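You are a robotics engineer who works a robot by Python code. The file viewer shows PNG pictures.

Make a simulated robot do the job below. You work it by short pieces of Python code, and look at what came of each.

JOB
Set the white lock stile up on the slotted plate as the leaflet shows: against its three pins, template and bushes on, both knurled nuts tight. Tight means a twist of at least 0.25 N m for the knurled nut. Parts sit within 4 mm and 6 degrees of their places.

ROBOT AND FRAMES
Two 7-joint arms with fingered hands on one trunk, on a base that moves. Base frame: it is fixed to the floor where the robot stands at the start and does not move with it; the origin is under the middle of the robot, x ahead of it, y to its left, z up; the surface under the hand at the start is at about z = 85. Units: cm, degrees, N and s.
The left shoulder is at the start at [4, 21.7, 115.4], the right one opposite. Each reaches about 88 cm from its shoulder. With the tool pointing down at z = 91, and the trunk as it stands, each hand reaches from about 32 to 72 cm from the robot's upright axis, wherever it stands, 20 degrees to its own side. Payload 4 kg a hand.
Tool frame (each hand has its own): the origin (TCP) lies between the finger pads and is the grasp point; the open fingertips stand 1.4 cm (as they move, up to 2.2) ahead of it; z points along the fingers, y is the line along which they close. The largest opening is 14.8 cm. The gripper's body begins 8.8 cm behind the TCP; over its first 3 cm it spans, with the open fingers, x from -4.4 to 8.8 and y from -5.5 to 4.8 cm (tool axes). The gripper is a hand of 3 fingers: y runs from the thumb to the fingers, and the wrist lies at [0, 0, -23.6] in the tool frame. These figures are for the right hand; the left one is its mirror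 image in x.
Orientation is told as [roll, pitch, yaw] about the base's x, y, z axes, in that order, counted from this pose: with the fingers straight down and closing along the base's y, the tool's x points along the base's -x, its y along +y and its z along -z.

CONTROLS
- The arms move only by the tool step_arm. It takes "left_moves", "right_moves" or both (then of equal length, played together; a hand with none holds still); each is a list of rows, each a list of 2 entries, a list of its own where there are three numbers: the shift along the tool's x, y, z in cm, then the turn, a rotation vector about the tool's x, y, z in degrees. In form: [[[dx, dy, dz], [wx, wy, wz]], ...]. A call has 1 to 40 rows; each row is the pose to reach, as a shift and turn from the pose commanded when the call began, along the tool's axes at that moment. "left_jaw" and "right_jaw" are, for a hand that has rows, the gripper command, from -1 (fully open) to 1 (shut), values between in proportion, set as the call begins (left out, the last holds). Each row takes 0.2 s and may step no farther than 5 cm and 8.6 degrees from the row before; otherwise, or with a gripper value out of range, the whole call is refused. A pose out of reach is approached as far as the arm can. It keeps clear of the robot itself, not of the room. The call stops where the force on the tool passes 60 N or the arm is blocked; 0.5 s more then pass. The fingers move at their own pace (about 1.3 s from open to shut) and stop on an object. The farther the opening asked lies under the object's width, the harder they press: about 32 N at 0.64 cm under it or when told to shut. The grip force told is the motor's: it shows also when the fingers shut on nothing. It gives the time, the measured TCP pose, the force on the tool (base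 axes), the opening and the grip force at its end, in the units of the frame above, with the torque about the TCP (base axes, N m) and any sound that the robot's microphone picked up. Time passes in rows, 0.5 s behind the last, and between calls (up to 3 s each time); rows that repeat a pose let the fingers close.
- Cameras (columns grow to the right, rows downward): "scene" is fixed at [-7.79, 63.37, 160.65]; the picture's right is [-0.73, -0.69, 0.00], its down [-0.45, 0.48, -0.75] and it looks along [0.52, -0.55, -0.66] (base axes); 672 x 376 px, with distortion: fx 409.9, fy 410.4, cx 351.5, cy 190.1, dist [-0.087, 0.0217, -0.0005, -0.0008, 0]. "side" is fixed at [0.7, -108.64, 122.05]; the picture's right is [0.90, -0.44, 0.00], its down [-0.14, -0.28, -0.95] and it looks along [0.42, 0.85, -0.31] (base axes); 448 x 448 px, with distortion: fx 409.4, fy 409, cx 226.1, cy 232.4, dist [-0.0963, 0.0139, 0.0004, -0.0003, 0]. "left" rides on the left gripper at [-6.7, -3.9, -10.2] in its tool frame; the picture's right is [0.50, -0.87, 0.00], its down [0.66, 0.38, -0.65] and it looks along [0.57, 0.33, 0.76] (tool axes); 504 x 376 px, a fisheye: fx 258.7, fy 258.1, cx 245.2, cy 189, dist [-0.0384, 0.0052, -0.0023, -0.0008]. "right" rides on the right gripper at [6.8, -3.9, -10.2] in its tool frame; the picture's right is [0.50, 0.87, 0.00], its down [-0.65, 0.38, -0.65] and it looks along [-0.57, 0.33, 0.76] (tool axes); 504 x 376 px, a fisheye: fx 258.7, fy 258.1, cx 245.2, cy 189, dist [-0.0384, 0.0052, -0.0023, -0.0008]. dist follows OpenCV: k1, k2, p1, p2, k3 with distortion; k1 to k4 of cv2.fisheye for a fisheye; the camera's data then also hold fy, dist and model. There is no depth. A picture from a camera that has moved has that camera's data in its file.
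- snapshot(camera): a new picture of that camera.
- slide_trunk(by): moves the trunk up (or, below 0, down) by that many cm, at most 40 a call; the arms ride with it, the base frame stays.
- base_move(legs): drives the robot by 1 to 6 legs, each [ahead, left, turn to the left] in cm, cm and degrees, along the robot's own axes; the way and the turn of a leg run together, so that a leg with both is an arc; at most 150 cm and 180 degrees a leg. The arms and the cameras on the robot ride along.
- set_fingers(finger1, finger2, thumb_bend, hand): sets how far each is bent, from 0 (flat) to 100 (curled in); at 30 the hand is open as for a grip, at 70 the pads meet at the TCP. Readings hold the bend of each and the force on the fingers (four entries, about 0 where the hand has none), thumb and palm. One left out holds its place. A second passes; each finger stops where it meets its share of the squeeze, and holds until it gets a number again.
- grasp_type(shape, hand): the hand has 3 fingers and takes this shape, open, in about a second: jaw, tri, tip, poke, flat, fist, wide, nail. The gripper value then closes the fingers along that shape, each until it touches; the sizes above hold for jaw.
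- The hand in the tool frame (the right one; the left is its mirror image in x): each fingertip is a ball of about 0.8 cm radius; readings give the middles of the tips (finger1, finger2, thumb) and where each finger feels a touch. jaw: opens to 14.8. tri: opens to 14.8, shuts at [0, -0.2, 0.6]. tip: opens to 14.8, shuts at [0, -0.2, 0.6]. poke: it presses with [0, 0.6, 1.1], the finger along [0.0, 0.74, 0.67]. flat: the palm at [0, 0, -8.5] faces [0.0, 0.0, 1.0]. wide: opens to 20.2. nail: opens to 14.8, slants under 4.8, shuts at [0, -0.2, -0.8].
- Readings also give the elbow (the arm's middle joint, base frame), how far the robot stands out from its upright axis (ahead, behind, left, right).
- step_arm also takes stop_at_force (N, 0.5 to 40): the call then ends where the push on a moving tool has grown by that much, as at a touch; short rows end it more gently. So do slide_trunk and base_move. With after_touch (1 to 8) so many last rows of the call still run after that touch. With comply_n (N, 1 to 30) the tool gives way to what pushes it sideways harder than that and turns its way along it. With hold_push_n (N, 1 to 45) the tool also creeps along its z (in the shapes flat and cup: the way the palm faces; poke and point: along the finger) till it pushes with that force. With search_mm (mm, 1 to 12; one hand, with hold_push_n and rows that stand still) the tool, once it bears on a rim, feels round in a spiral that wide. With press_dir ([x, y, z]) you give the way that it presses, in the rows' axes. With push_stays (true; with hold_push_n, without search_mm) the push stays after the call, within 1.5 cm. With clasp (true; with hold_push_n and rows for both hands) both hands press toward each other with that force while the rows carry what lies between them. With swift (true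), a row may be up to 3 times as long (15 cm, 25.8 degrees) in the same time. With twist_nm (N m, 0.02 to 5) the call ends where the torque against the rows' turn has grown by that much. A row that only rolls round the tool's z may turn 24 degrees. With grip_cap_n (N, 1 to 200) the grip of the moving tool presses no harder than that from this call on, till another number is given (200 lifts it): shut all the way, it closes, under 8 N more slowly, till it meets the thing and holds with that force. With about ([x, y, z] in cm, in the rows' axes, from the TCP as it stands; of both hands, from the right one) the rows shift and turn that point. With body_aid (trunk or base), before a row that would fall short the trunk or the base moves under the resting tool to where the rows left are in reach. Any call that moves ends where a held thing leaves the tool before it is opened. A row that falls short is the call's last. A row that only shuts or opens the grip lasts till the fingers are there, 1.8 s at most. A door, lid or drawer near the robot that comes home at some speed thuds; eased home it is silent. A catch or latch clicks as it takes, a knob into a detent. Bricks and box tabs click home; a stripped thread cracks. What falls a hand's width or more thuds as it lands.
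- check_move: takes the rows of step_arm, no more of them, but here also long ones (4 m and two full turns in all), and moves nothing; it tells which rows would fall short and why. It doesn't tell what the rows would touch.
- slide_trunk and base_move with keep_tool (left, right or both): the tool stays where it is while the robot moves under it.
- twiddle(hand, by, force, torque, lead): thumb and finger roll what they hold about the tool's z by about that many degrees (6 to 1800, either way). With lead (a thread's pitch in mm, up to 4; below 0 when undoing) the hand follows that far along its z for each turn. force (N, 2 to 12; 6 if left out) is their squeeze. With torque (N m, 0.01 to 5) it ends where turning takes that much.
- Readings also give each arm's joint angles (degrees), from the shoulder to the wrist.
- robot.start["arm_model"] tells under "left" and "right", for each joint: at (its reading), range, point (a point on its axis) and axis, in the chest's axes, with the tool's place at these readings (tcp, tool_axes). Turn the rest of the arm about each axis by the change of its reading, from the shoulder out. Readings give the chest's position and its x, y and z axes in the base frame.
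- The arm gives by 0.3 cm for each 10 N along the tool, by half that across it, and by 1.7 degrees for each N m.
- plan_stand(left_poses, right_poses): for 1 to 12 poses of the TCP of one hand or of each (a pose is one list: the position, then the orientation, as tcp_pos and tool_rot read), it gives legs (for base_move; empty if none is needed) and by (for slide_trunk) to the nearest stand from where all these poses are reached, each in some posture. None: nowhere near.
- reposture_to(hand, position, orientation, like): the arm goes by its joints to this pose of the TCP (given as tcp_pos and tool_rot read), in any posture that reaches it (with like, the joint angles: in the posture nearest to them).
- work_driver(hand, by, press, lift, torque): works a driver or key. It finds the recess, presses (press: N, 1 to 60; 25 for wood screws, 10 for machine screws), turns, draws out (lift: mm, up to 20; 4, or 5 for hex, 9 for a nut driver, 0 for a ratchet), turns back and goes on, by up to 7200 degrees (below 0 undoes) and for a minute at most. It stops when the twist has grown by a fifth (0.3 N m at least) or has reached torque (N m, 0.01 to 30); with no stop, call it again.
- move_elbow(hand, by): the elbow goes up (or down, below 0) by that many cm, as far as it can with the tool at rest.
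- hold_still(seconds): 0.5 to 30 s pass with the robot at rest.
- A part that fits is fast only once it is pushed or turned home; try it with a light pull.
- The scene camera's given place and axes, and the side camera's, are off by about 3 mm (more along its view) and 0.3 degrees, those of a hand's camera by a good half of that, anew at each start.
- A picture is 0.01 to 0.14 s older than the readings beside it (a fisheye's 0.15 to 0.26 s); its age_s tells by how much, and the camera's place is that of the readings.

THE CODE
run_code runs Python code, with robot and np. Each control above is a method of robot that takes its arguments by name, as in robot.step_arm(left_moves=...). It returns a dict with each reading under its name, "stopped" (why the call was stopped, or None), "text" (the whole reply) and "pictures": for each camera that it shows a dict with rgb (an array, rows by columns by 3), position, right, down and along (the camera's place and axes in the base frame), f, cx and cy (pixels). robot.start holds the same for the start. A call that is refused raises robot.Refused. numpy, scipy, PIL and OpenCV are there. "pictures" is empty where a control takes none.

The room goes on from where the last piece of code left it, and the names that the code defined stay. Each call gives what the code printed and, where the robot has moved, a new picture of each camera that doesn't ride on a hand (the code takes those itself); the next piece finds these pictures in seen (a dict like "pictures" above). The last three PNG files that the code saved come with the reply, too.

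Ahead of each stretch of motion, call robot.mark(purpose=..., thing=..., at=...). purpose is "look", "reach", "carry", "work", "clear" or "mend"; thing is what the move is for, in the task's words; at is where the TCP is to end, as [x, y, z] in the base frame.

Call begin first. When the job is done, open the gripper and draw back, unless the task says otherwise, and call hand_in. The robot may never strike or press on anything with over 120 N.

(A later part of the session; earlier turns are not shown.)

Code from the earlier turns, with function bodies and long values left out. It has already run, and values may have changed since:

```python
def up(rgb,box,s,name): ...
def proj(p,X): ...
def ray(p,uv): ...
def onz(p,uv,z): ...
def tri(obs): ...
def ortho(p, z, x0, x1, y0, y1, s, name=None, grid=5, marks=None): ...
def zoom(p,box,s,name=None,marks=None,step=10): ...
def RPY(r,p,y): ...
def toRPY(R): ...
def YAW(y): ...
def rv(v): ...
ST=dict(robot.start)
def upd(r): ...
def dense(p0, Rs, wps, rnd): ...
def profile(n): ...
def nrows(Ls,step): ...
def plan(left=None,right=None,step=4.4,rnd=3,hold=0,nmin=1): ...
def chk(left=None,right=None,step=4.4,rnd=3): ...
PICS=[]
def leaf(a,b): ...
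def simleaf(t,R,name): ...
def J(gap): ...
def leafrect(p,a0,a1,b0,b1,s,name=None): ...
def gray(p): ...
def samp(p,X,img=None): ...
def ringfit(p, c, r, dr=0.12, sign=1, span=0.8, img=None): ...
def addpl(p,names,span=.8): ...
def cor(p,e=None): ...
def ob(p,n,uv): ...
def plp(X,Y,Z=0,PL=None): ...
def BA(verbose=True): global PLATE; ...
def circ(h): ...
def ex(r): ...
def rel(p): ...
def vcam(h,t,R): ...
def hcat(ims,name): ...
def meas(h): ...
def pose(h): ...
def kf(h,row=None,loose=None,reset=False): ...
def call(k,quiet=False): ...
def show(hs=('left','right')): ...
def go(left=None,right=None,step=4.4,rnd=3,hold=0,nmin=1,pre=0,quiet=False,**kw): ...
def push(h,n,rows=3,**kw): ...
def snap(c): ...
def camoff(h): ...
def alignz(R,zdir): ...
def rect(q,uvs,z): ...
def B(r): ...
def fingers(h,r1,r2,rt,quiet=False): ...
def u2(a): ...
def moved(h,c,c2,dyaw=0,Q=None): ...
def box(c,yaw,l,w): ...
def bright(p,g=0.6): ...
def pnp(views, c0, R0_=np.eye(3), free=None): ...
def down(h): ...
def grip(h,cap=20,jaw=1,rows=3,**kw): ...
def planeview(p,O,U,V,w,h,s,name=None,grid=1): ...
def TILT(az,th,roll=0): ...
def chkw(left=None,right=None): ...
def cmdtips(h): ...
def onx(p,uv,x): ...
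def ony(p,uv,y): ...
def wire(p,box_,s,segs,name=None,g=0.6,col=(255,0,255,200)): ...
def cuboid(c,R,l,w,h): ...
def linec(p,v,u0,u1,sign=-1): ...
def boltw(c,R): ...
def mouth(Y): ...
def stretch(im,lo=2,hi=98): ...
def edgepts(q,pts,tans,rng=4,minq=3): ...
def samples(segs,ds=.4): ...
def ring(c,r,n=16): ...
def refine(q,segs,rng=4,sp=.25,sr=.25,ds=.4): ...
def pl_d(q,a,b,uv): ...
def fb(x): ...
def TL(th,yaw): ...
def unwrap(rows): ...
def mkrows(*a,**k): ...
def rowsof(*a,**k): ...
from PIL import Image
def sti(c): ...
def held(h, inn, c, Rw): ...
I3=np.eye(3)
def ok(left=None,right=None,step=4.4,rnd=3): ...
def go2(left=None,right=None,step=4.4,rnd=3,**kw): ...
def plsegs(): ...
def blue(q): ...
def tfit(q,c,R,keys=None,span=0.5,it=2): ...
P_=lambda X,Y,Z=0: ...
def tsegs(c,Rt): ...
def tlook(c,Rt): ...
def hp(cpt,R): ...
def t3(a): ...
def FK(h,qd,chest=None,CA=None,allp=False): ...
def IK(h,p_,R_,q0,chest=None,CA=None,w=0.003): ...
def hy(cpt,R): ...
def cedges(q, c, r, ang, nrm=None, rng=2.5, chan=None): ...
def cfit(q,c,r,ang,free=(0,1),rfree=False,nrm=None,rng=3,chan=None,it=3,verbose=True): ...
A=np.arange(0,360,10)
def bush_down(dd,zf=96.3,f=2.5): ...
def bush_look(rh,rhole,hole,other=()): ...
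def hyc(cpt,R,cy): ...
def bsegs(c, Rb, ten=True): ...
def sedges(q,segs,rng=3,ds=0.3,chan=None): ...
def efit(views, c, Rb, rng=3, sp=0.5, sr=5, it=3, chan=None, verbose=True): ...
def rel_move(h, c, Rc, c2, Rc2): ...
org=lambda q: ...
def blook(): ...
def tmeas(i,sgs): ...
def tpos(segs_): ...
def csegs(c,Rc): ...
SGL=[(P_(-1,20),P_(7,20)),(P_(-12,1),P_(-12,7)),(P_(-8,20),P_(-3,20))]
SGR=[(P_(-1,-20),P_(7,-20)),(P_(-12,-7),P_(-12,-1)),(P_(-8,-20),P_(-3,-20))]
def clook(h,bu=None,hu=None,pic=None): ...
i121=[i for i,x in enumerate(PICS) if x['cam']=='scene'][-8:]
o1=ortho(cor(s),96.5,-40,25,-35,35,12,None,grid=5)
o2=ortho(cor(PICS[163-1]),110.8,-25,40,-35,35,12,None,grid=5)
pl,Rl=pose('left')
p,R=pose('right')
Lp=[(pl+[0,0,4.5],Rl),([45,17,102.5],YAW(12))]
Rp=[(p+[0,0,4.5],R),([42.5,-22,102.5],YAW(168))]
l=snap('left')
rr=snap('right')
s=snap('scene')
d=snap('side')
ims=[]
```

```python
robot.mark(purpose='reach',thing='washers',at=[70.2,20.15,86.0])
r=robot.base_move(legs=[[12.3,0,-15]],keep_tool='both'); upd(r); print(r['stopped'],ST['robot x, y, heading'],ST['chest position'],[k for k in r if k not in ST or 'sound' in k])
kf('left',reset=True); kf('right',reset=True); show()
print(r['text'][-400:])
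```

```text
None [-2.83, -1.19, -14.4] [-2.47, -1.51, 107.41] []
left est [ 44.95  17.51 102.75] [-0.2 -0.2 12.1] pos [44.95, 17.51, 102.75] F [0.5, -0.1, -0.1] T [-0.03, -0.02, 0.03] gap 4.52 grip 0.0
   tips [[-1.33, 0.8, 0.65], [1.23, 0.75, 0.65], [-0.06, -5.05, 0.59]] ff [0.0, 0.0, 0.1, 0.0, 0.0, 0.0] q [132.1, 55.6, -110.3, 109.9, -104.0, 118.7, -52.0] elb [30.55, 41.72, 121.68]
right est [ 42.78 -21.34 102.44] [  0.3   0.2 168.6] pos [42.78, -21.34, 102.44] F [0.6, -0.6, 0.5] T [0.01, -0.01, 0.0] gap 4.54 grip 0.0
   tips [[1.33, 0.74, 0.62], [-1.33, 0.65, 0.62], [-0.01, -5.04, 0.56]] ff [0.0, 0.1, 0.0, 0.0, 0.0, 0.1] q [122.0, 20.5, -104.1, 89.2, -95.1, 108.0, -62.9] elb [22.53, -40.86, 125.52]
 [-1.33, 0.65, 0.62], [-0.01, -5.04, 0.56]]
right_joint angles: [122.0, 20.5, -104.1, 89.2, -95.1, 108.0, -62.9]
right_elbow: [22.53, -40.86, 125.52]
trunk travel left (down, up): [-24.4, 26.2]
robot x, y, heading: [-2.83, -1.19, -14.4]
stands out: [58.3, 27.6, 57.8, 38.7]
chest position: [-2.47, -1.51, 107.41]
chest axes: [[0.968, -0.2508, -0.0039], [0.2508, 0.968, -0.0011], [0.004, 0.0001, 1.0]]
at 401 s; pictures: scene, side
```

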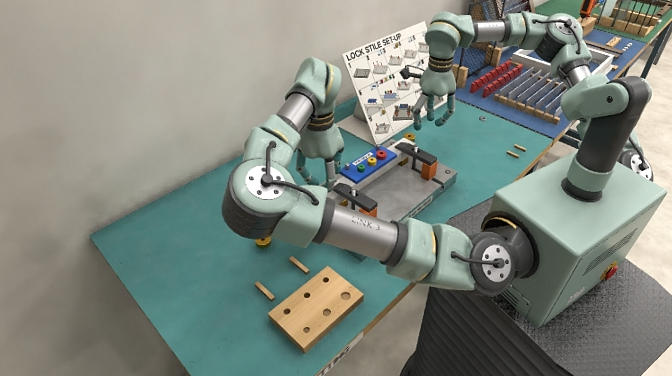

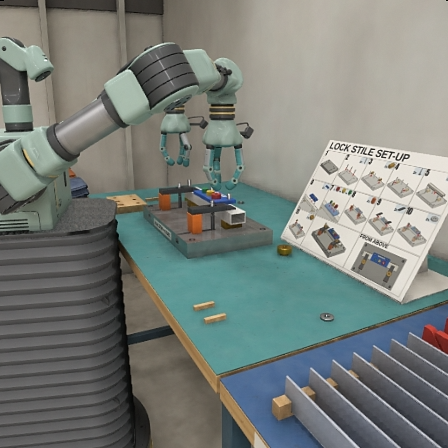

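```python
for h in ('left','right'):
    r=robot.grasp_type(shape='nail',hand=h); upd(r)
Lp=[([60,20,100],YAW(30)),([69.5,20.15,93],YAW(45)),([70.2,20.15,89.5],YAW(45))]
Rp=[([44,-45,100],YAW(155)),([45,-58.5,93],YAW(150)),([45,-59,89.5],YAW(150))]
print(ok(left=Lp+[([70.2,20.15,85],YAW(45))],right=Rp+[([45,-59,85],YAW(150))]))
r=go2(left=Lp,right=Rp,step=4.0,left_jaw=J(3.6),right_jaw=J(3.6))
l=snap('left'); rr=snap('right')
hcat([Image.fromarray(l['rgb']).resize((756,564),Image.LANCZOS),Image.fromarray(rr['rgb']).resize((756,564),Image.LANCZOS)],'h.png')
d=snap('side'); zoom(cor(d),(300,265,355,330),14,'b.png')
```

```text
True
left est [70.25 20.12 89.64] [-0.  -0.2 44.9] pos [70.26, 20.11, 89.67] F [0.7, -0.4, -0.2] T [0.01, -0.01, 0.03] gap 3.57 grip 0.0
   tips [[-2.21, 1.32, -0.82], [2.31, 1.34, -0.88], [-0.04, -2.61, -0.79]] ff [0.0, 0.1, 0.0, 0.0, 0.1, 0.1] q [101.5, 28.4, -114.1, 31.0, -103.7, 108.2, -64.9] elb [42.24, 24.74, 112.93]
right est [ 44.81 -59.05  89.64] [-1.000e-01 -1.000e-01  1.498e+02] pos [44.76, -59.06, 89.68] F [0.7, -0.7, 0.0] T [0.0, 0.0, 0.02] gap 3.48 grip 0.1
   tips [[2.17, 1.37, -0.77], [-2.24, 1.28, -0.76], [0.06, -2.59, -0.82]] ff [0.1, 0.0, 0.0, 0.0, 0.0, 0.1] q [108.0, 41.4, -119.7, 51.9, -100.2, 102.3, -100.3] elb [17.4, -51.97, 114.89]
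at 407 s; pictures: scene, side, h.png, b.png
```

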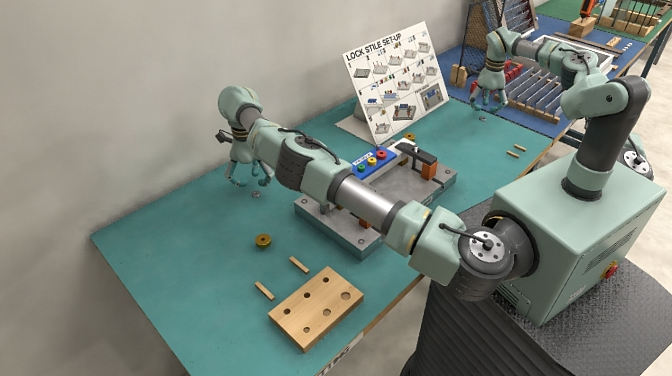

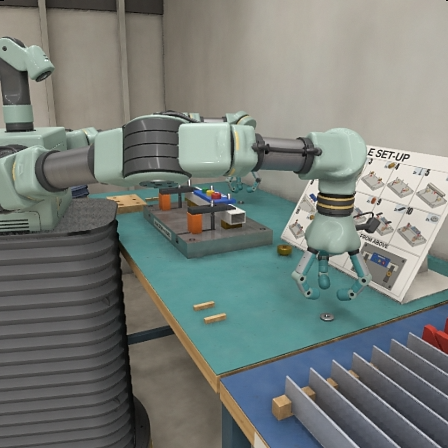

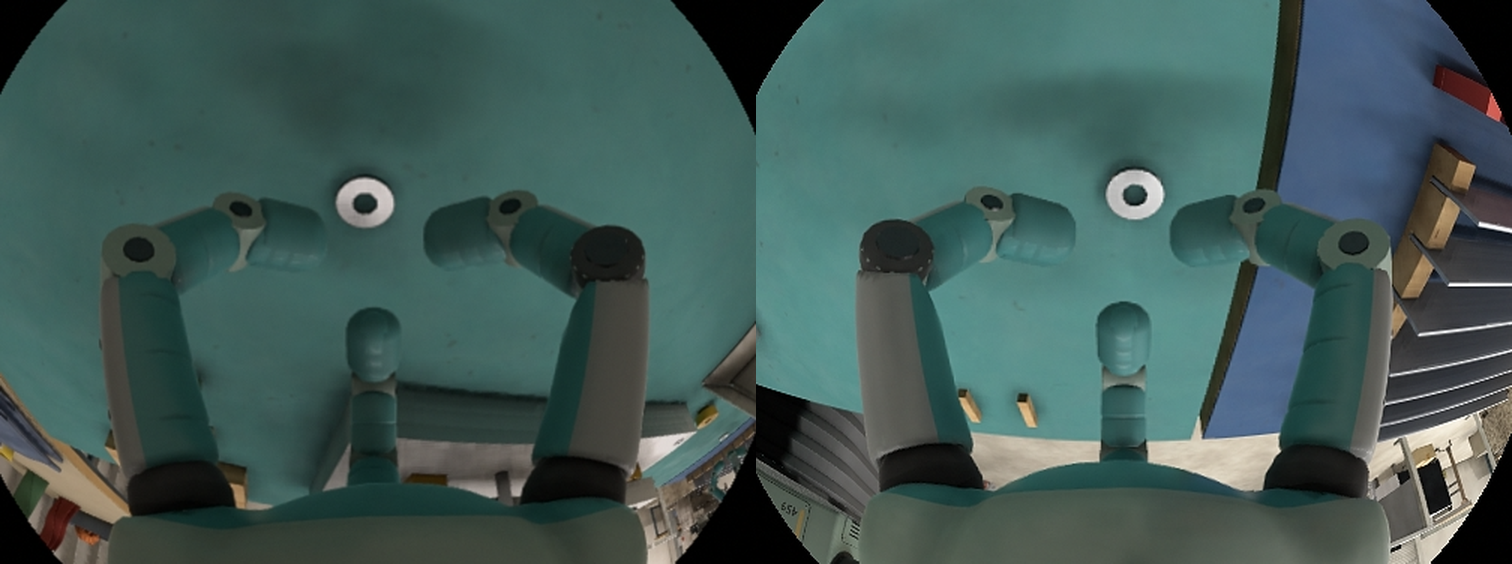

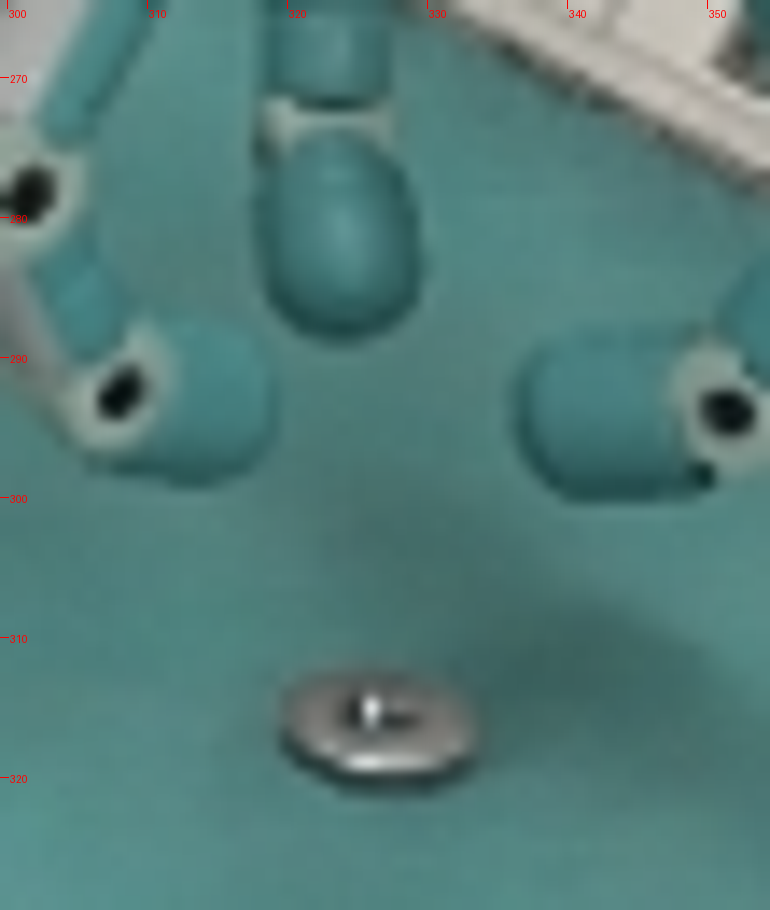

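```python
WS={}
for h,pic,c0 in (('left',l,[70.2,20.15,85.35]),('right',rr,[45,-59,85.35])):
    q=rel(pic); u={'left':(243.3,135.3),'right':(252.5,129.7)}[h]; c0=onz(q,u,85.35)
    ci,ri=cfit(q,c0,0.55,A,rfree=True,rng=3); co,ro=cfit(q,ci,1.25,A,rfree=True,rng=3); WS[h]=(ci+co)/2
Lp=[(np.r_[WS['left'][:2],87.0],YAW(45)),(np.r_[WS['left'][:2],85.75],YAW(45))]; Rp=[(np.r_[WS['right'][:2],87.0],YAW(150)),(np.r_[WS['right'][:2],85.75],YAW(150))]
r=go2(left=Lp,right=Rp,step=1.2,rnd=0.5)
l=snap('left'); rr=snap('right')
E={}
for h,pic in (('left',l),('right',rr)):
    q=rel(pic); p,R=pose(h); ci,ri=cfit(q,WS[h],0.55,A,rfree=True,rng=5); E[h]=ci-p; print(h,(R.T@(ci-p)).round(2))
hcat([zoom(l,(170,110,330,260),4.5),zoom(rr,(170,110,330,260),4.5)],'h.png')
```

```text
cfit [70.07 20.3  85.35] 0.517 res 0.13 0.42
cfit [70.06 20.31 85.35] 1.219 res 0.12 0.37
cfit [ 44.98 -59.54  85.35] 0.528 res 0.13 0.48
cfit [ 44.99 -59.54  85.35] 1.224 res 0.13 0.65
left est [70.02 20.28 85.77] [-0.  -0.1 44.9] pos [69.97, 20.25, 85.79] F [-1.0, -0.2, 0.8] T [-0.01, 0.0, 0.02] gap 3.57 grip 0.0
   tips [[-2.21, 1.32, -0.82], [2.31, 1.34, -0.88], [-0.04, -2.61, -0.79]] ff [0.1, 0.0, 0.0, 0.0, 0.0, 0.0] q [98.2, 30.5, -112.3, 35.3, -103.3, 102.9, -60.1] elb [41.97, 25.78, 111.14]
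right est [ 44.94 -59.46  85.77] [-1.000e-01 -1.000e-01  1.499e+02] pos [44.89, -59.38, 85.8] F [0.1, 0.4, -0.8] T [-0.01, 0.01, -0.02] gap 3.48 grip 0.1
   tips [[2.17, 1.37, -0.77], [-2.24, 1.28, -0.76], [0.06, -2.59, -0.82]] ff [0.0, 0.1, 0.0, 0.0, 0.0, 0.1] q [103.4, 41.8, -118.3, 51.4, -99.7, 97.8, -98.6] elb [17.62, -52.03, 112.58]
cfit [70.24 20.28 85.35] 0.52 res 0.14 0.36
left [-0.16 -0.15  0.42]
cfit [ 45.04 -59.55  85.35] 0.523 res 0.13 0.44
right [0.13 0.03 0.42]
at 408 s; pictures: scene, side, h.png
```

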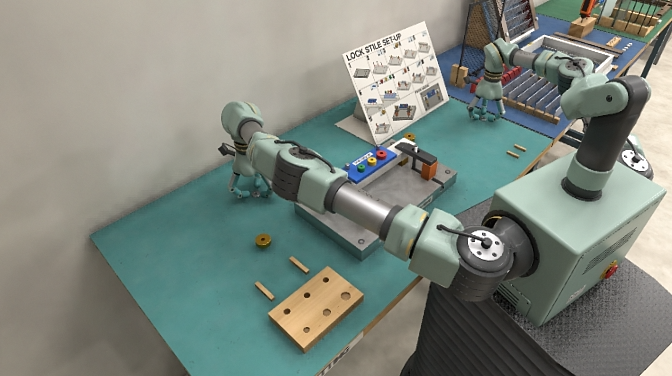

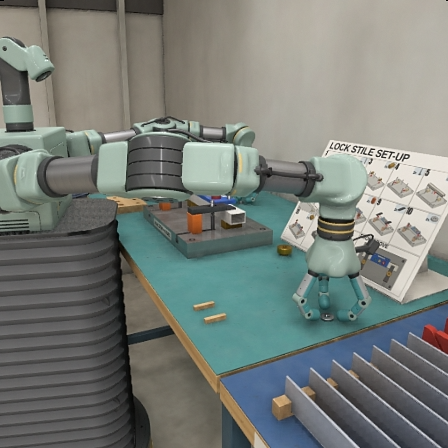

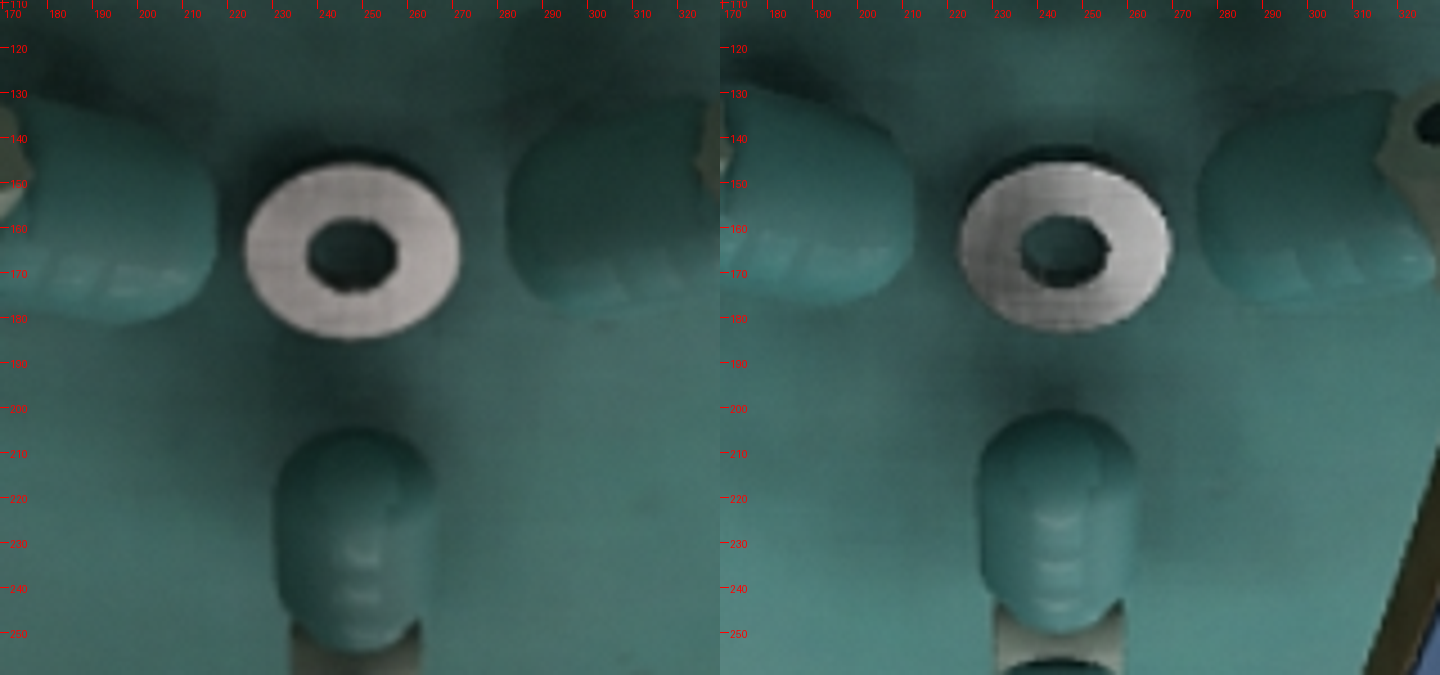

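```python
pl,Rl=pose('left'); p,R=pose('right')
r=go(left=[(pl+np.r_[E['left'][:2]*0.8,-0.3],Rl)],right=[(p+np.r_[E['right'][:2]*0.8,-0.3],R)],step=0.15,hold=5,hold_push_n=3)
l=snap('left'); rr=snap('right')
hcat([zoom(l,(170,110,330,260),4.5),zoom(rr,(170,110,330,260),4.5)],'h.png')
d=snap('side'); zoom(cor(d),(300,290,355,330),14,'b.png')
```

```text
left_mean force [0.18, -0.11, 2.91]
   left_touch [[-1.86, 0.99, 0.01], [1.81, 1.11, 0.0], [-0.02, -2.62, 0.04]]
   right_mean force [0.89, 0.07, 2.7]
   right_touch [[1.82, 1.22, -0.02], [-1.7, 1.18, 0.03], [0.02, -2.59, -0.04]]
left est [70.17 20.26 84.89] [-0.  -0.1 44.9] pos [70.13, 20.22, 84.89] F [0.1, -0.3, 3.5] T [-0.02, -0.02, -0.01] gap 3.64 grip 0.1
   tips [[-2.21, 1.32, -0.82], [2.31, 1.34, -0.88], [-0.04, -2.61, -0.79]] ff [0.8, 1.5, 0.1, 0.0, 1.1, 0.1] q [97.0, 29.9, -112.0, 33.7, -103.0, 102.2, -60.5] elb [42.43, 25.54, 110.11]
right est [ 45.01 -59.49  85.03] [-1.000e-01 -1.000e-01  1.499e+02] pos [45.0, -59.4, 85.03] F [1.1, 0.3, 2.5] T [-0.04, -0.02, -0.03] gap 3.55 grip 0.1
   tips [[2.17, 1.37, -0.77], [-2.24, 1.28, -0.76], [0.06, -2.59, -0.82]] ff [1.6, 1.1, 0.0, 0.0, 0.6, 0.0] q [102.3, 41.6, -117.9, 50.7, -99.5, 96.9, -98.6] elb [17.62, -52.22, 112.26]
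at 410 s; pictures: scene, side, h.png, b.png
```

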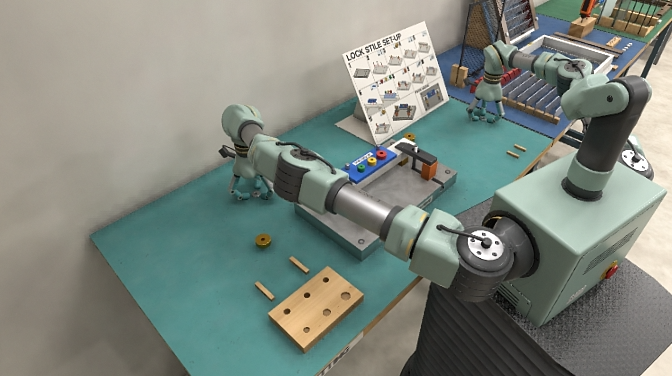

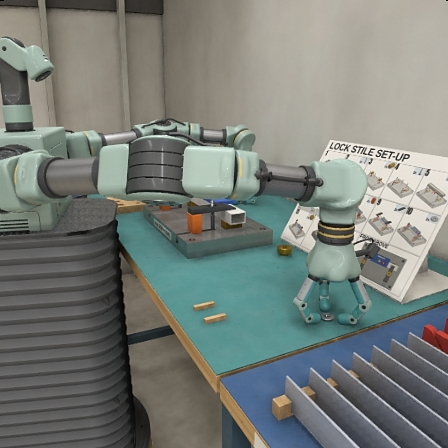

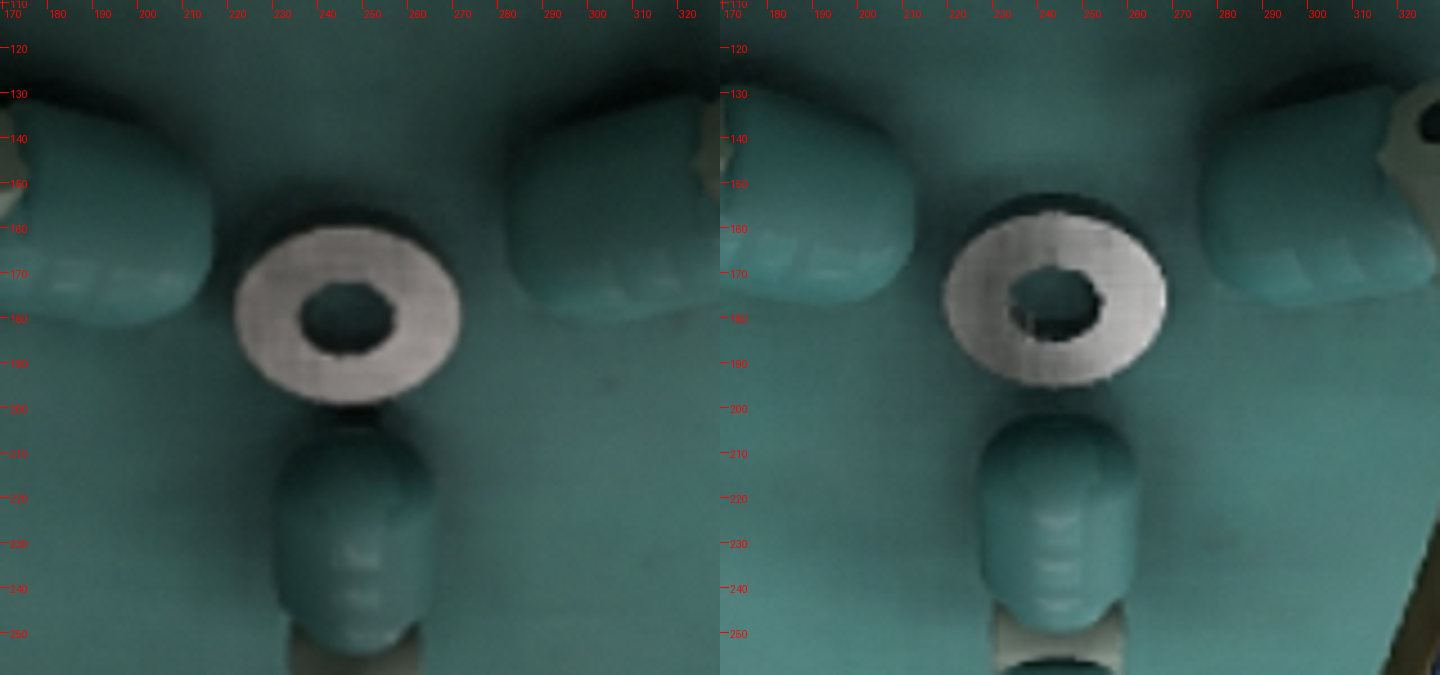

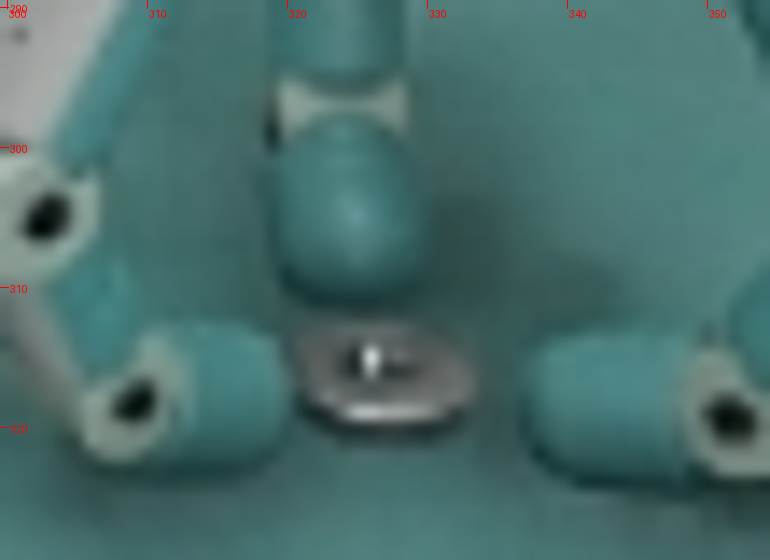

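```python
z0=[[0,0,0],[0,0,0]]
r=call(dict(left_moves=[z0]*8,right_moves=[z0]*8,left_jaw=1,right_jaw=1,grip_cap_n=5,hold_push_n=3))
l=snap('left'); rr=snap('right')
hcat([zoom(l,(170,110,330,260),4.5),zoom(rr,(170,110,330,260),4.5)],'h.png')
```

```text
left_mean force [-0.29, 0.62, 3.04]
   left_touch [[-1.14, 0.51, -0.37], [1.05, 0.71, -0.33], [-0.16, -1.22, -0.3]]
   right_mean force [-0.1, -0.28, 2.74]
   right_touch [[1.14, 0.51, -0.41], [-1.09, 0.38, -0.33], [-0.18, -1.2, -0.31]]
left est [70.16 20.25 84.87] [-0.  -0.1 44.9] pos [70.14, 20.22, 84.87] F [0.1, 0.1, 3.3] T [-0.01, -0.02, 0.0] gap 2.03 grip 4.8
   tips [[-1.54, 0.8, -0.92], [1.48, 0.78, -0.88], [-0.06, -1.81, -0.93]] ff [4.1, 3.6, 0.0, 0.0, 2.9, 0.0] q [97.0, 29.8, -112.1, 33.6, -103.0, 102.3, -60.7] elb [42.31, 25.58, 110.31]
right est [ 45.   -59.47  85.  ] [-1.000e-01 -1.000e-01  1.498e+02] pos [44.98, -59.41, 85.0] F [0.1, -1.1, 1.9] T [0.01, -0.05, -0.02] gap 2.07 grip 4.6
   tips [[1.61, 0.83, -0.91], [-1.47, 0.85, -0.93], [-0.12, -1.68, -0.95]] ff [4.1, 3.2, 0.0, 0.0, 2.9, 0.0] q [102.3, 41.6, -118.0, 50.7, -99.5, 97.0, -98.6] elb [17.97, -52.26, 112.27]
at 412 s; pictures: scene, side, h.png
```

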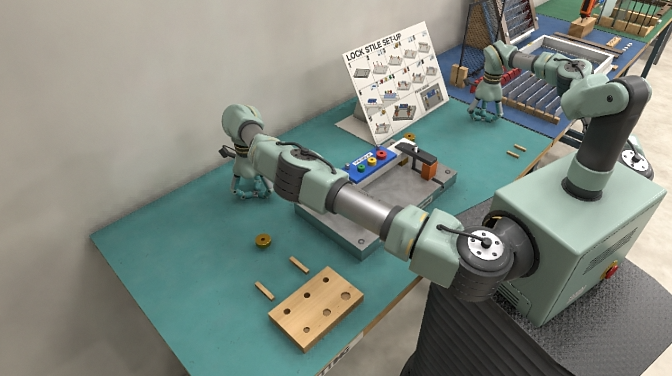

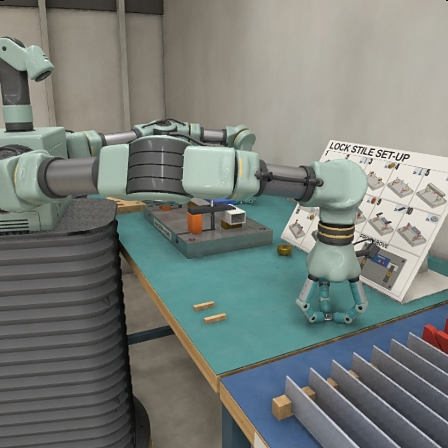

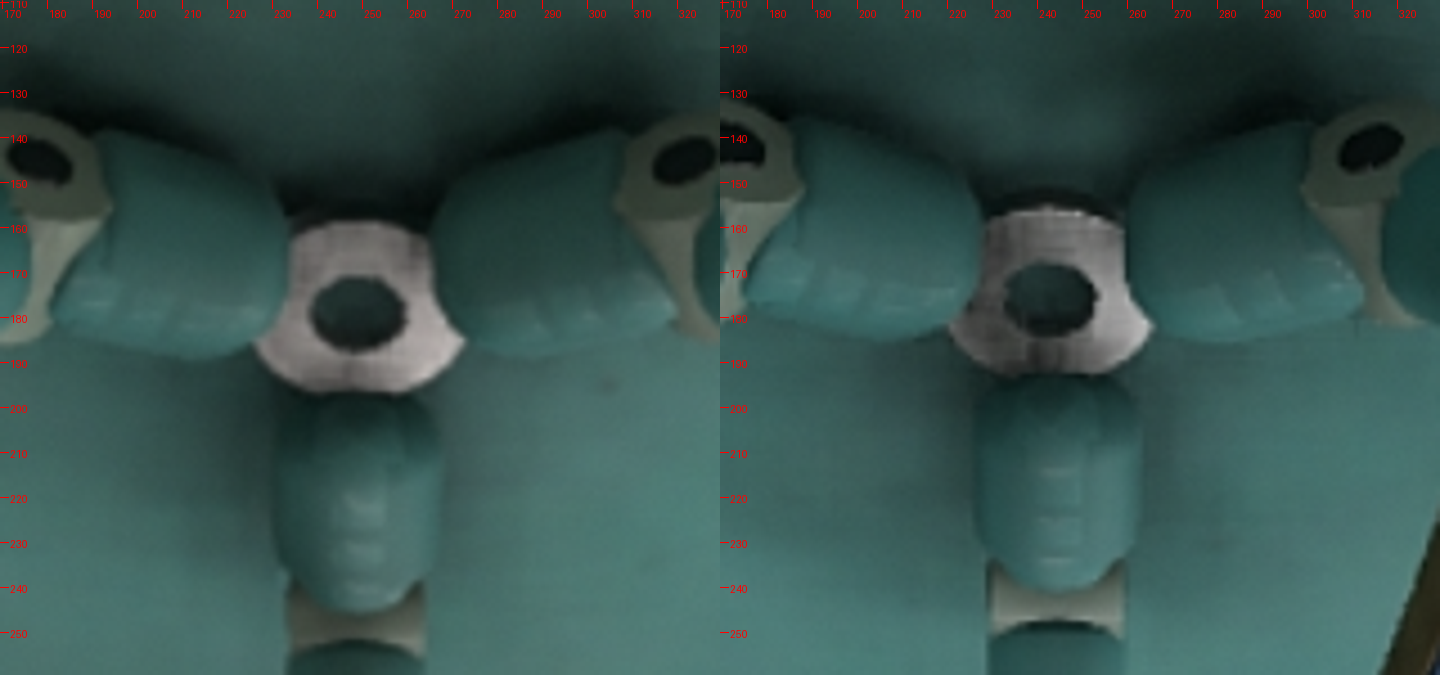

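```python
robot.mark(purpose='carry',thing='washers',at=[42.7,10.0,95.5])
pl,Rl=pose('left'); p,R=pose('right')
r=go(left=[(pl+[0,0,2.4],Rl)],right=[(p+[0,0,2.4],R)],step=0.7)
l=snap('left'); rr=snap('right')
hcat([zoom(l,(170,110,330,260),4.5),zoom(rr,(170,110,330,260),4.5)],'h.png')
d=snap('side'); zoom(cor(d),(300,285,355,330),14,'b.png')
```

```text
left_touch [[-1.25, 0.33, -0.22], [0.98, 0.72, -0.21], [-0.19, -1.28, -0.22]]
   right_touch [[1.09, 0.44, -0.21], [-1.17, 0.34, -0.19], [-0.24, -1.39, -0.23]]
left est [70.15 20.26 87.23] [-0.  -0.1 44.9] pos [70.12, 20.27, 87.19] F [0.2, -0.2, -0.6] T [0.03, 0.0, 0.01] gap 2.02 grip 4.9
   tips [[-1.54, 0.8, -0.92], [1.53, 0.9, -0.91], [-0.06, -1.81, -0.93]] ff [3.6, 2.9, 0.0, 0.0, 3.0, 0.0] q [99.5, 30.1, -112.9, 34.3, -103.4, 104.7, -61.5] elb [41.94, 25.5, 111.78]
right est [ 45.01 -59.46  87.25] [-1.000e-01 -1.000e-01  1.498e+02] pos [45.04, -59.45, 87.12] F [0.1, -0.5, -0.8] T [0.03, -0.02, -0.03] gap 2.07 grip 5.0
   tips [[1.61, 0.83, -0.91], [-1.44, 0.86, -0.89], [-0.12, -1.68, -0.95]] ff [2.4, 2.9, 0.0, 0.0, 2.5, 0.1] q [104.8, 41.3, -118.7, 50.4, -99.8, 99.7, -100.1] elb [17.97, -52.08, 113.48]
at 413 s; pictures: scene, side, h.png, b.png
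```

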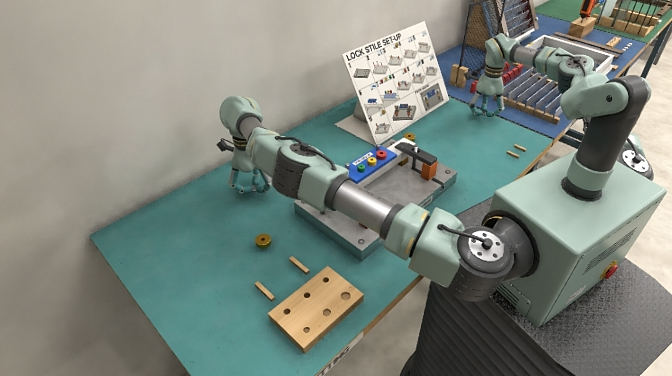

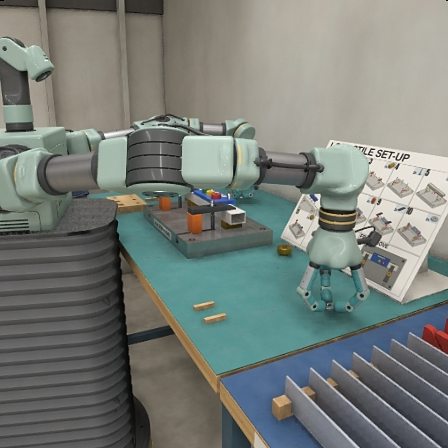

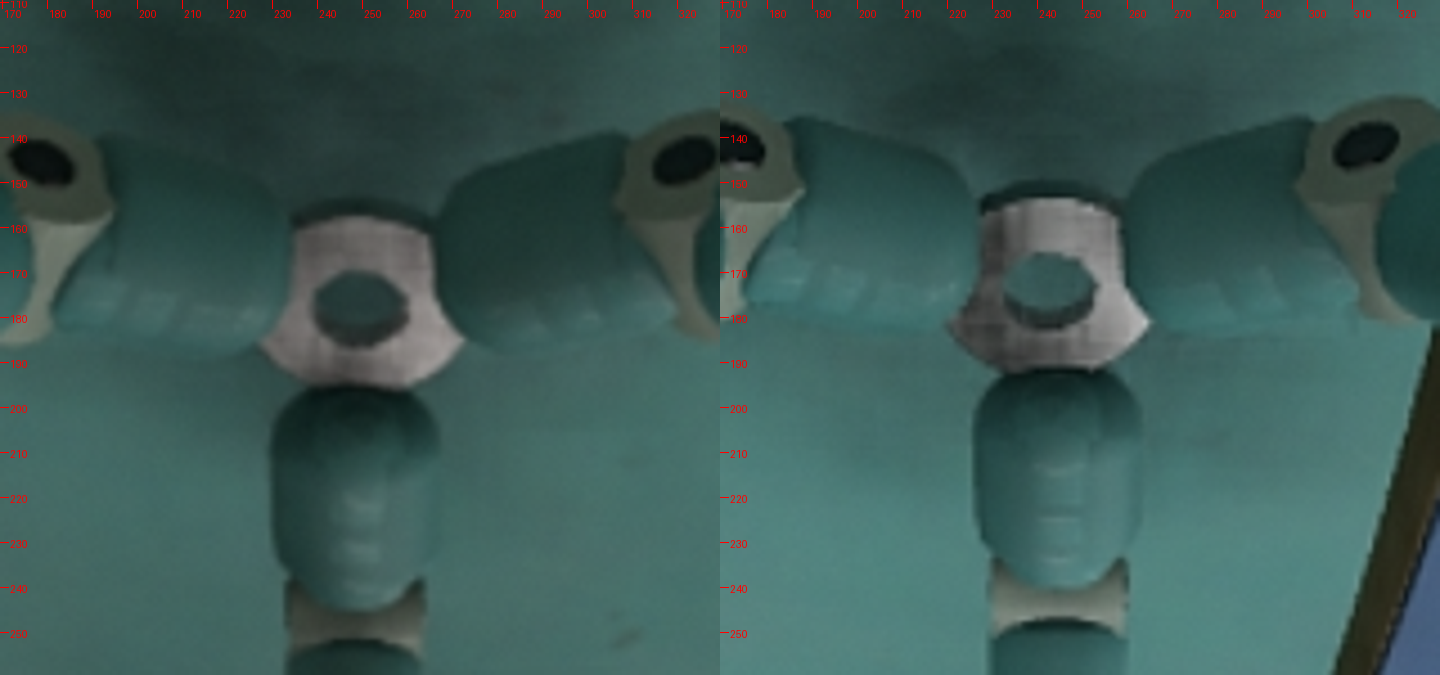

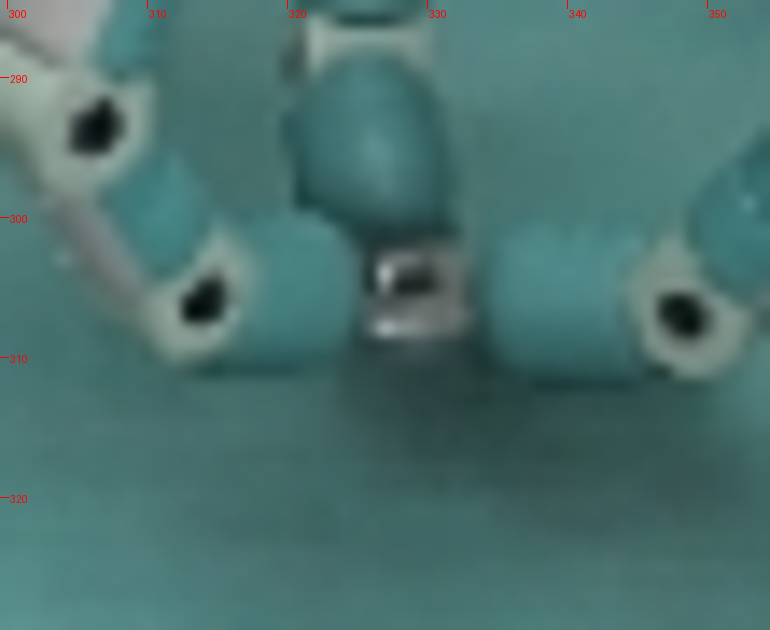

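```python
r=robot.hold_still(seconds=0.5); upd(r); print(ST['left_touch'],ST['right_touch'])
l2=snap('left'); r2=snap('right'); WI={}
for h,pics in (('left',(l,l2)),('right',(rr,r2))):
    p,R=pose(h)
    for pic in pics:
        q=rel(pic); ci,ri=cfit(q,p+R@[0,0,-0.25],0.53,np.arange(0,360,15),rfree=True,rng=3); print((R.T@(ci-p)).round(2))
    WI[h]=R.T@(ci-p)
```

```text
[[-1.26, 0.25, -0.19], [1.02, 0.69, -0.18], [-0.16, -1.32, -0.16]] [[1.07, 0.51, -0.22], [-1.19, 0.33, -0.24], [-0.34, -1.33, -0.18]]
cfit [70.16 20.11 87.48] 0.534 res 0.18 0.63
[ 0.1  -0.11 -0.25]
cfit [70.16 20.11 87.48] 0.534 res 0.19 0.54
[ 0.1  -0.11 -0.25]
cfit [ 45.05 -59.38  87.5 ] 0.538 res 0.22 0.73
[-0.01 -0.09 -0.25]
cfit [ 45.05 -59.38  87.5 ] 0.54 res 0.26 0.76
[-0.01 -0.08 -0.25]
at 414 s; pictures: scene, side
```

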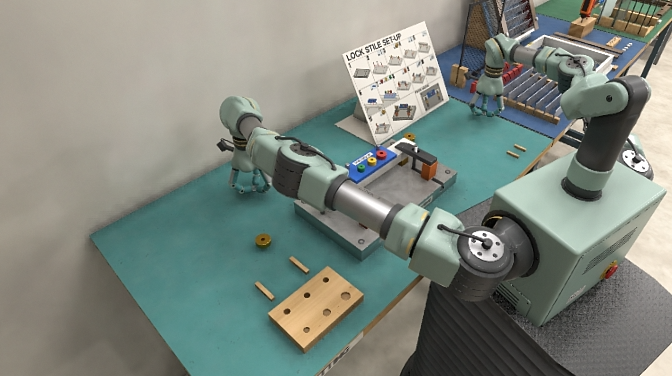

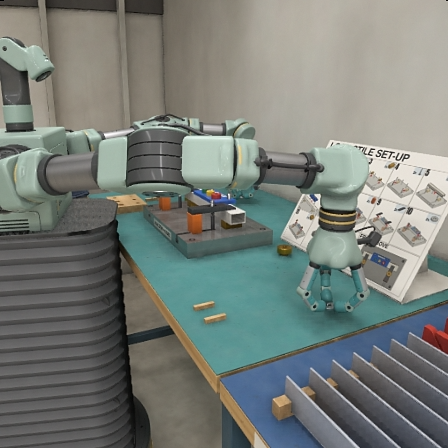

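```python
pl,Rl=pose('left'); p,R=pose('right')
def over(h,xy,z,R): return (np.r_[np.array(xy)-(R@WI[h])[:2],z],R)
Lp=[(pl+[-0.5,0,5],Rl),([62,17.5,99.5],Rl),([46,11.2,100.5],Rl),over('left',(42.75,10.0),97.6,Rl)]
Rp=[(p+[0,0.5,5],R),([44.5,-46,99.5],R),([43,-19,100.5],R),over('right',(42.75,-14.96),97.6,R)]
r=go2(left=Lp,right=Rp,step=3.0,rnd=2.5)
l=snap('left'); rr=snap('right')
hcat([zoom(bright(l,0.7),(205,135,295,215),8),zoom(bright(rr,0.7),(200,135,290,215),8)],'h.png')
hcat([Image.fromarray(l['rgb']).resize((756,564),Image.LANCZOS),Image.fromarray(rr['rgb']).resize((756,564),Image.LANCZOS)],'a.png')
d=snap('side'); zoom(cor(d),(160,170,240,220),12,'b.png')
```

```text
left_touch [[-1.2, 0.21, -0.14], [1.04, 0.67, -0.05], [-0.21, -1.37, -0.2]]
   right_touch [[1.04, 0.41, -0.07], [-1.04, 0.21, -0.21], [-0.29, -1.46, -0.3]]
left est [42.9  10.09 97.82] [-0.   0.2 44.9] pos [43.0, 10.06, 97.95] F [0.1, -0.4, -0.6] T [0.0, 0.01, 0.0] gap 1.97 grip 4.8
   tips [[-1.54, 0.8, -0.92], [1.54, 0.74, -0.84], [-0.06, -1.81, -0.93]] ff [3.3, 2.3, 0.1, 0.0, 3.4, 0.0] q [119.3, 48.3, -101.1, 116.3, -104.1, 111.4, -0.4] elb [35.48, 37.15, 120.0]
right est [ 42.68 -14.95  97.55] [-0.000e+00 -1.000e-01  1.498e+02] pos [42.67, -14.92, 97.53] F [-0.5, -0.8, 0.5] T [-0.03, 0.04, 0.02] gap 1.99 grip 5.0
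   tips [[1.44, 0.72, -0.78], [-1.44, 0.86, -0.89], [-0.02, -1.86, -0.83]] ff [2.3, 2.6, 0.0, 0.0, 3.7, 0.1] q [115.1, 14.3, -100.5, 92.0, -98.0, 103.1, -32.1] elb [25.84, -37.42, 122.32]
at 419 s; pictures: scene, side, h.png, a.png, b.png
```

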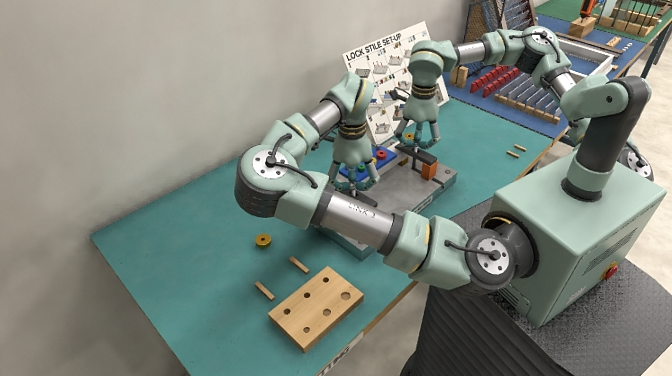

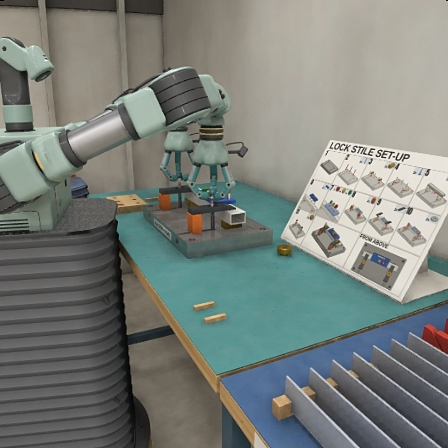

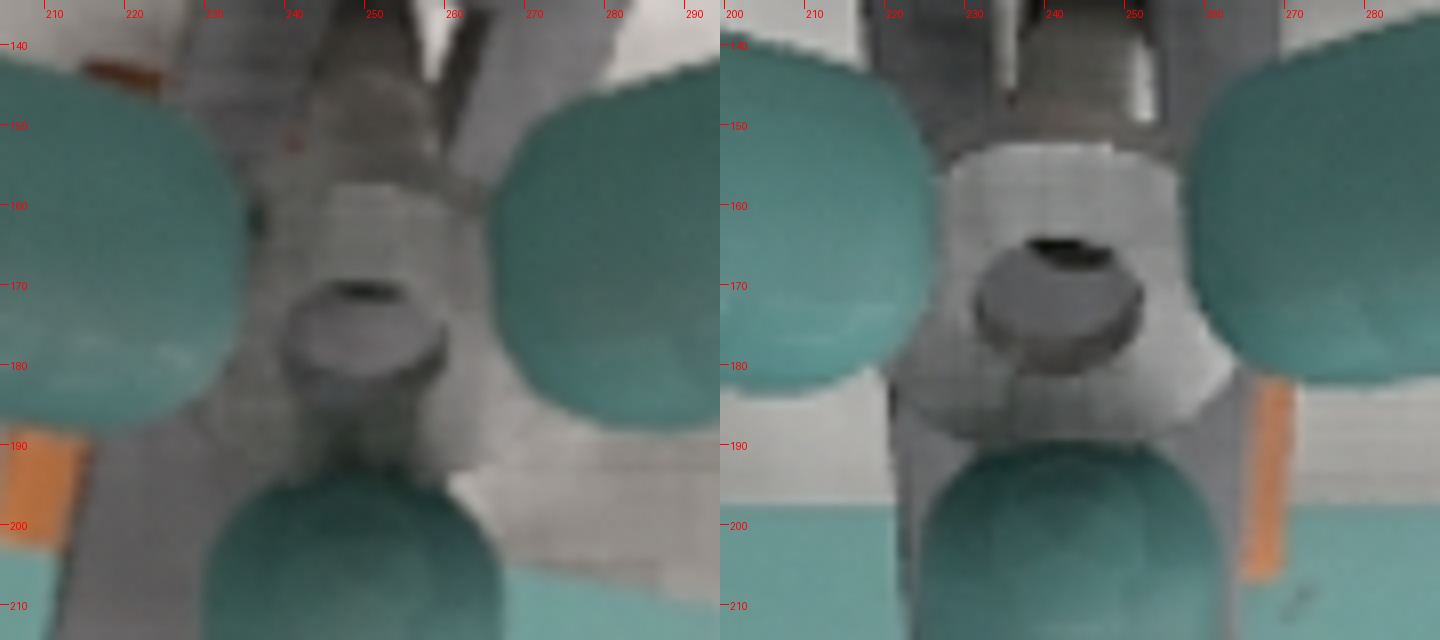

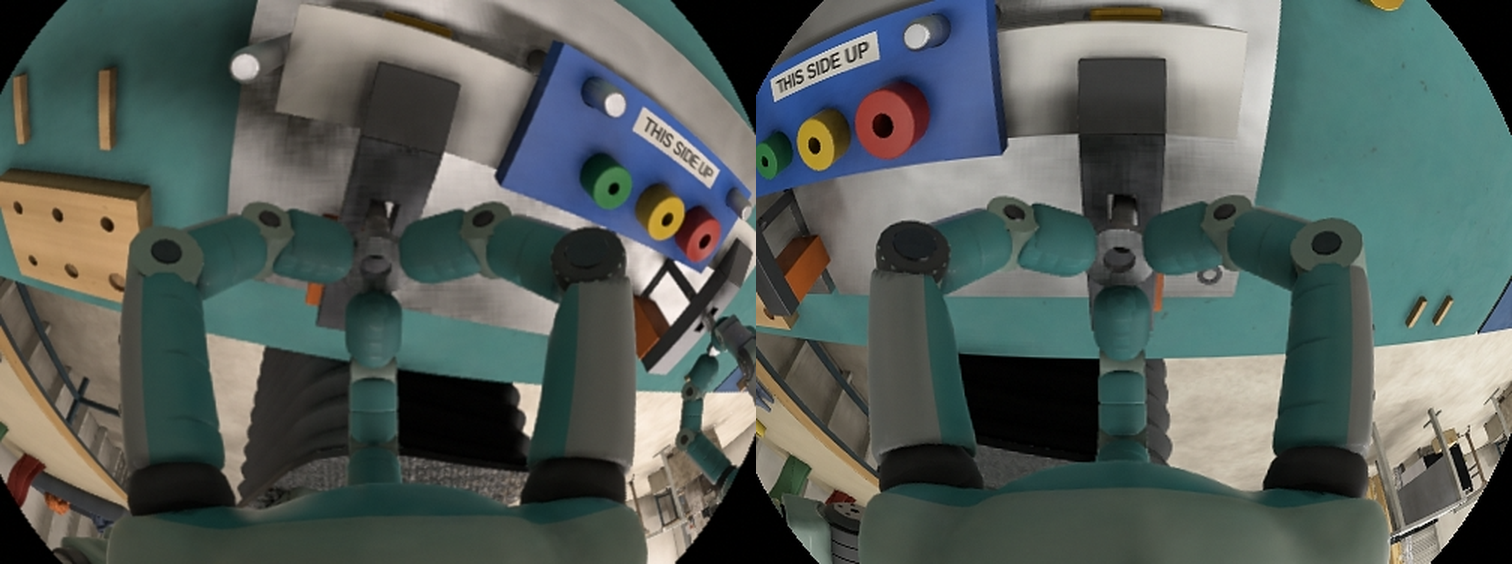

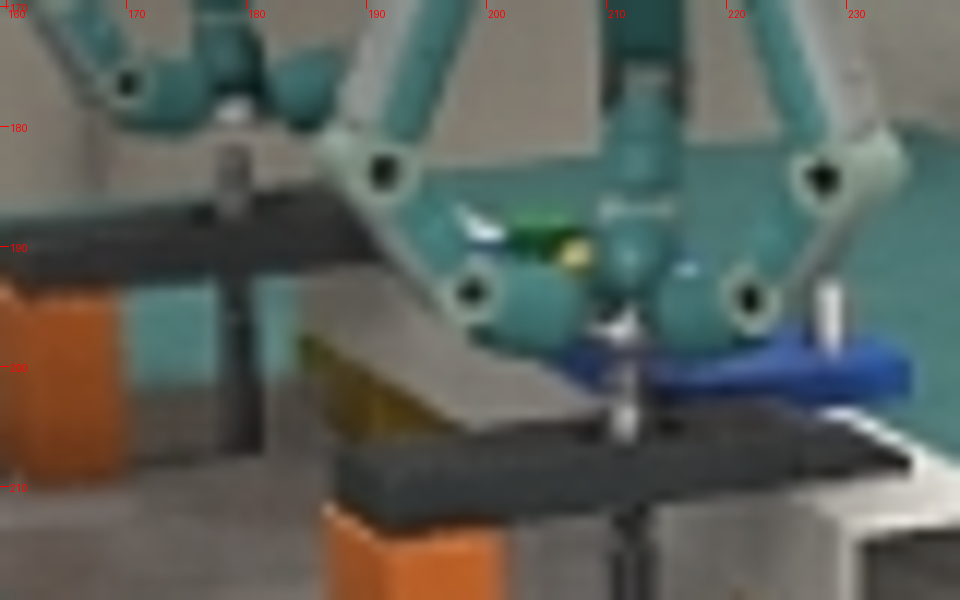

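```python
import inspect
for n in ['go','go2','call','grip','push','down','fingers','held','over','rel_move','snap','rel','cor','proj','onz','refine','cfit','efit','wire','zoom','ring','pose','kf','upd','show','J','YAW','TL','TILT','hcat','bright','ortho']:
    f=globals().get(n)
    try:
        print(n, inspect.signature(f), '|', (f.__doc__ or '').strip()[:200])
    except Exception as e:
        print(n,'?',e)
for h in ('left','right'):
    print(h,pose(h))
print(WI)
```

```text
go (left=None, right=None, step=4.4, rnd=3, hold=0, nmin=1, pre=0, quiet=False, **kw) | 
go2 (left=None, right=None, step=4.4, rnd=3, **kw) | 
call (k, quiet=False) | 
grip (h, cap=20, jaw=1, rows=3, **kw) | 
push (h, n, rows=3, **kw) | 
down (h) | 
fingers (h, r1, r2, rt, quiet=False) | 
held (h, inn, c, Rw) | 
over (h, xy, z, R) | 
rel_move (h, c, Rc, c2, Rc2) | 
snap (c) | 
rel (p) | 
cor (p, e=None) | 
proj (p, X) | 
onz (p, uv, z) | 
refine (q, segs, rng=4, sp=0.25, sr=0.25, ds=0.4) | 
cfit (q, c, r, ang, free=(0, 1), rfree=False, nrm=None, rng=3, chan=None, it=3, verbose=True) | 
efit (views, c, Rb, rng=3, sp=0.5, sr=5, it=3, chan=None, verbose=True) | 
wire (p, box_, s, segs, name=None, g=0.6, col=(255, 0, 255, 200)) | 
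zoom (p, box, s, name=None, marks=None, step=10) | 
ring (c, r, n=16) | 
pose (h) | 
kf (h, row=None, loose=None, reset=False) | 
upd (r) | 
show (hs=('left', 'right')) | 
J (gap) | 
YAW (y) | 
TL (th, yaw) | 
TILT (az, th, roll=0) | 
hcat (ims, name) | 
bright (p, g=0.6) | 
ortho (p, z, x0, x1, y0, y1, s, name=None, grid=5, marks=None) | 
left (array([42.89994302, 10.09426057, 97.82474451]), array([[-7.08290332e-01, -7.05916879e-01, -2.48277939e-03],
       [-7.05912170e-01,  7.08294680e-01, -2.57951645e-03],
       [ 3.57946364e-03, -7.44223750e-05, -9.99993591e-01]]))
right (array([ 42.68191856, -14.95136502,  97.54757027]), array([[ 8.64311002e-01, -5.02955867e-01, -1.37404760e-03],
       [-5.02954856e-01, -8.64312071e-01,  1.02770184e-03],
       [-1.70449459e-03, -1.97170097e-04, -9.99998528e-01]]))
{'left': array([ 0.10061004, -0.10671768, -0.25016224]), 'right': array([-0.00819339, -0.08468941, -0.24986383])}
at 419 s; pictures: none, as the robot has not moved
```

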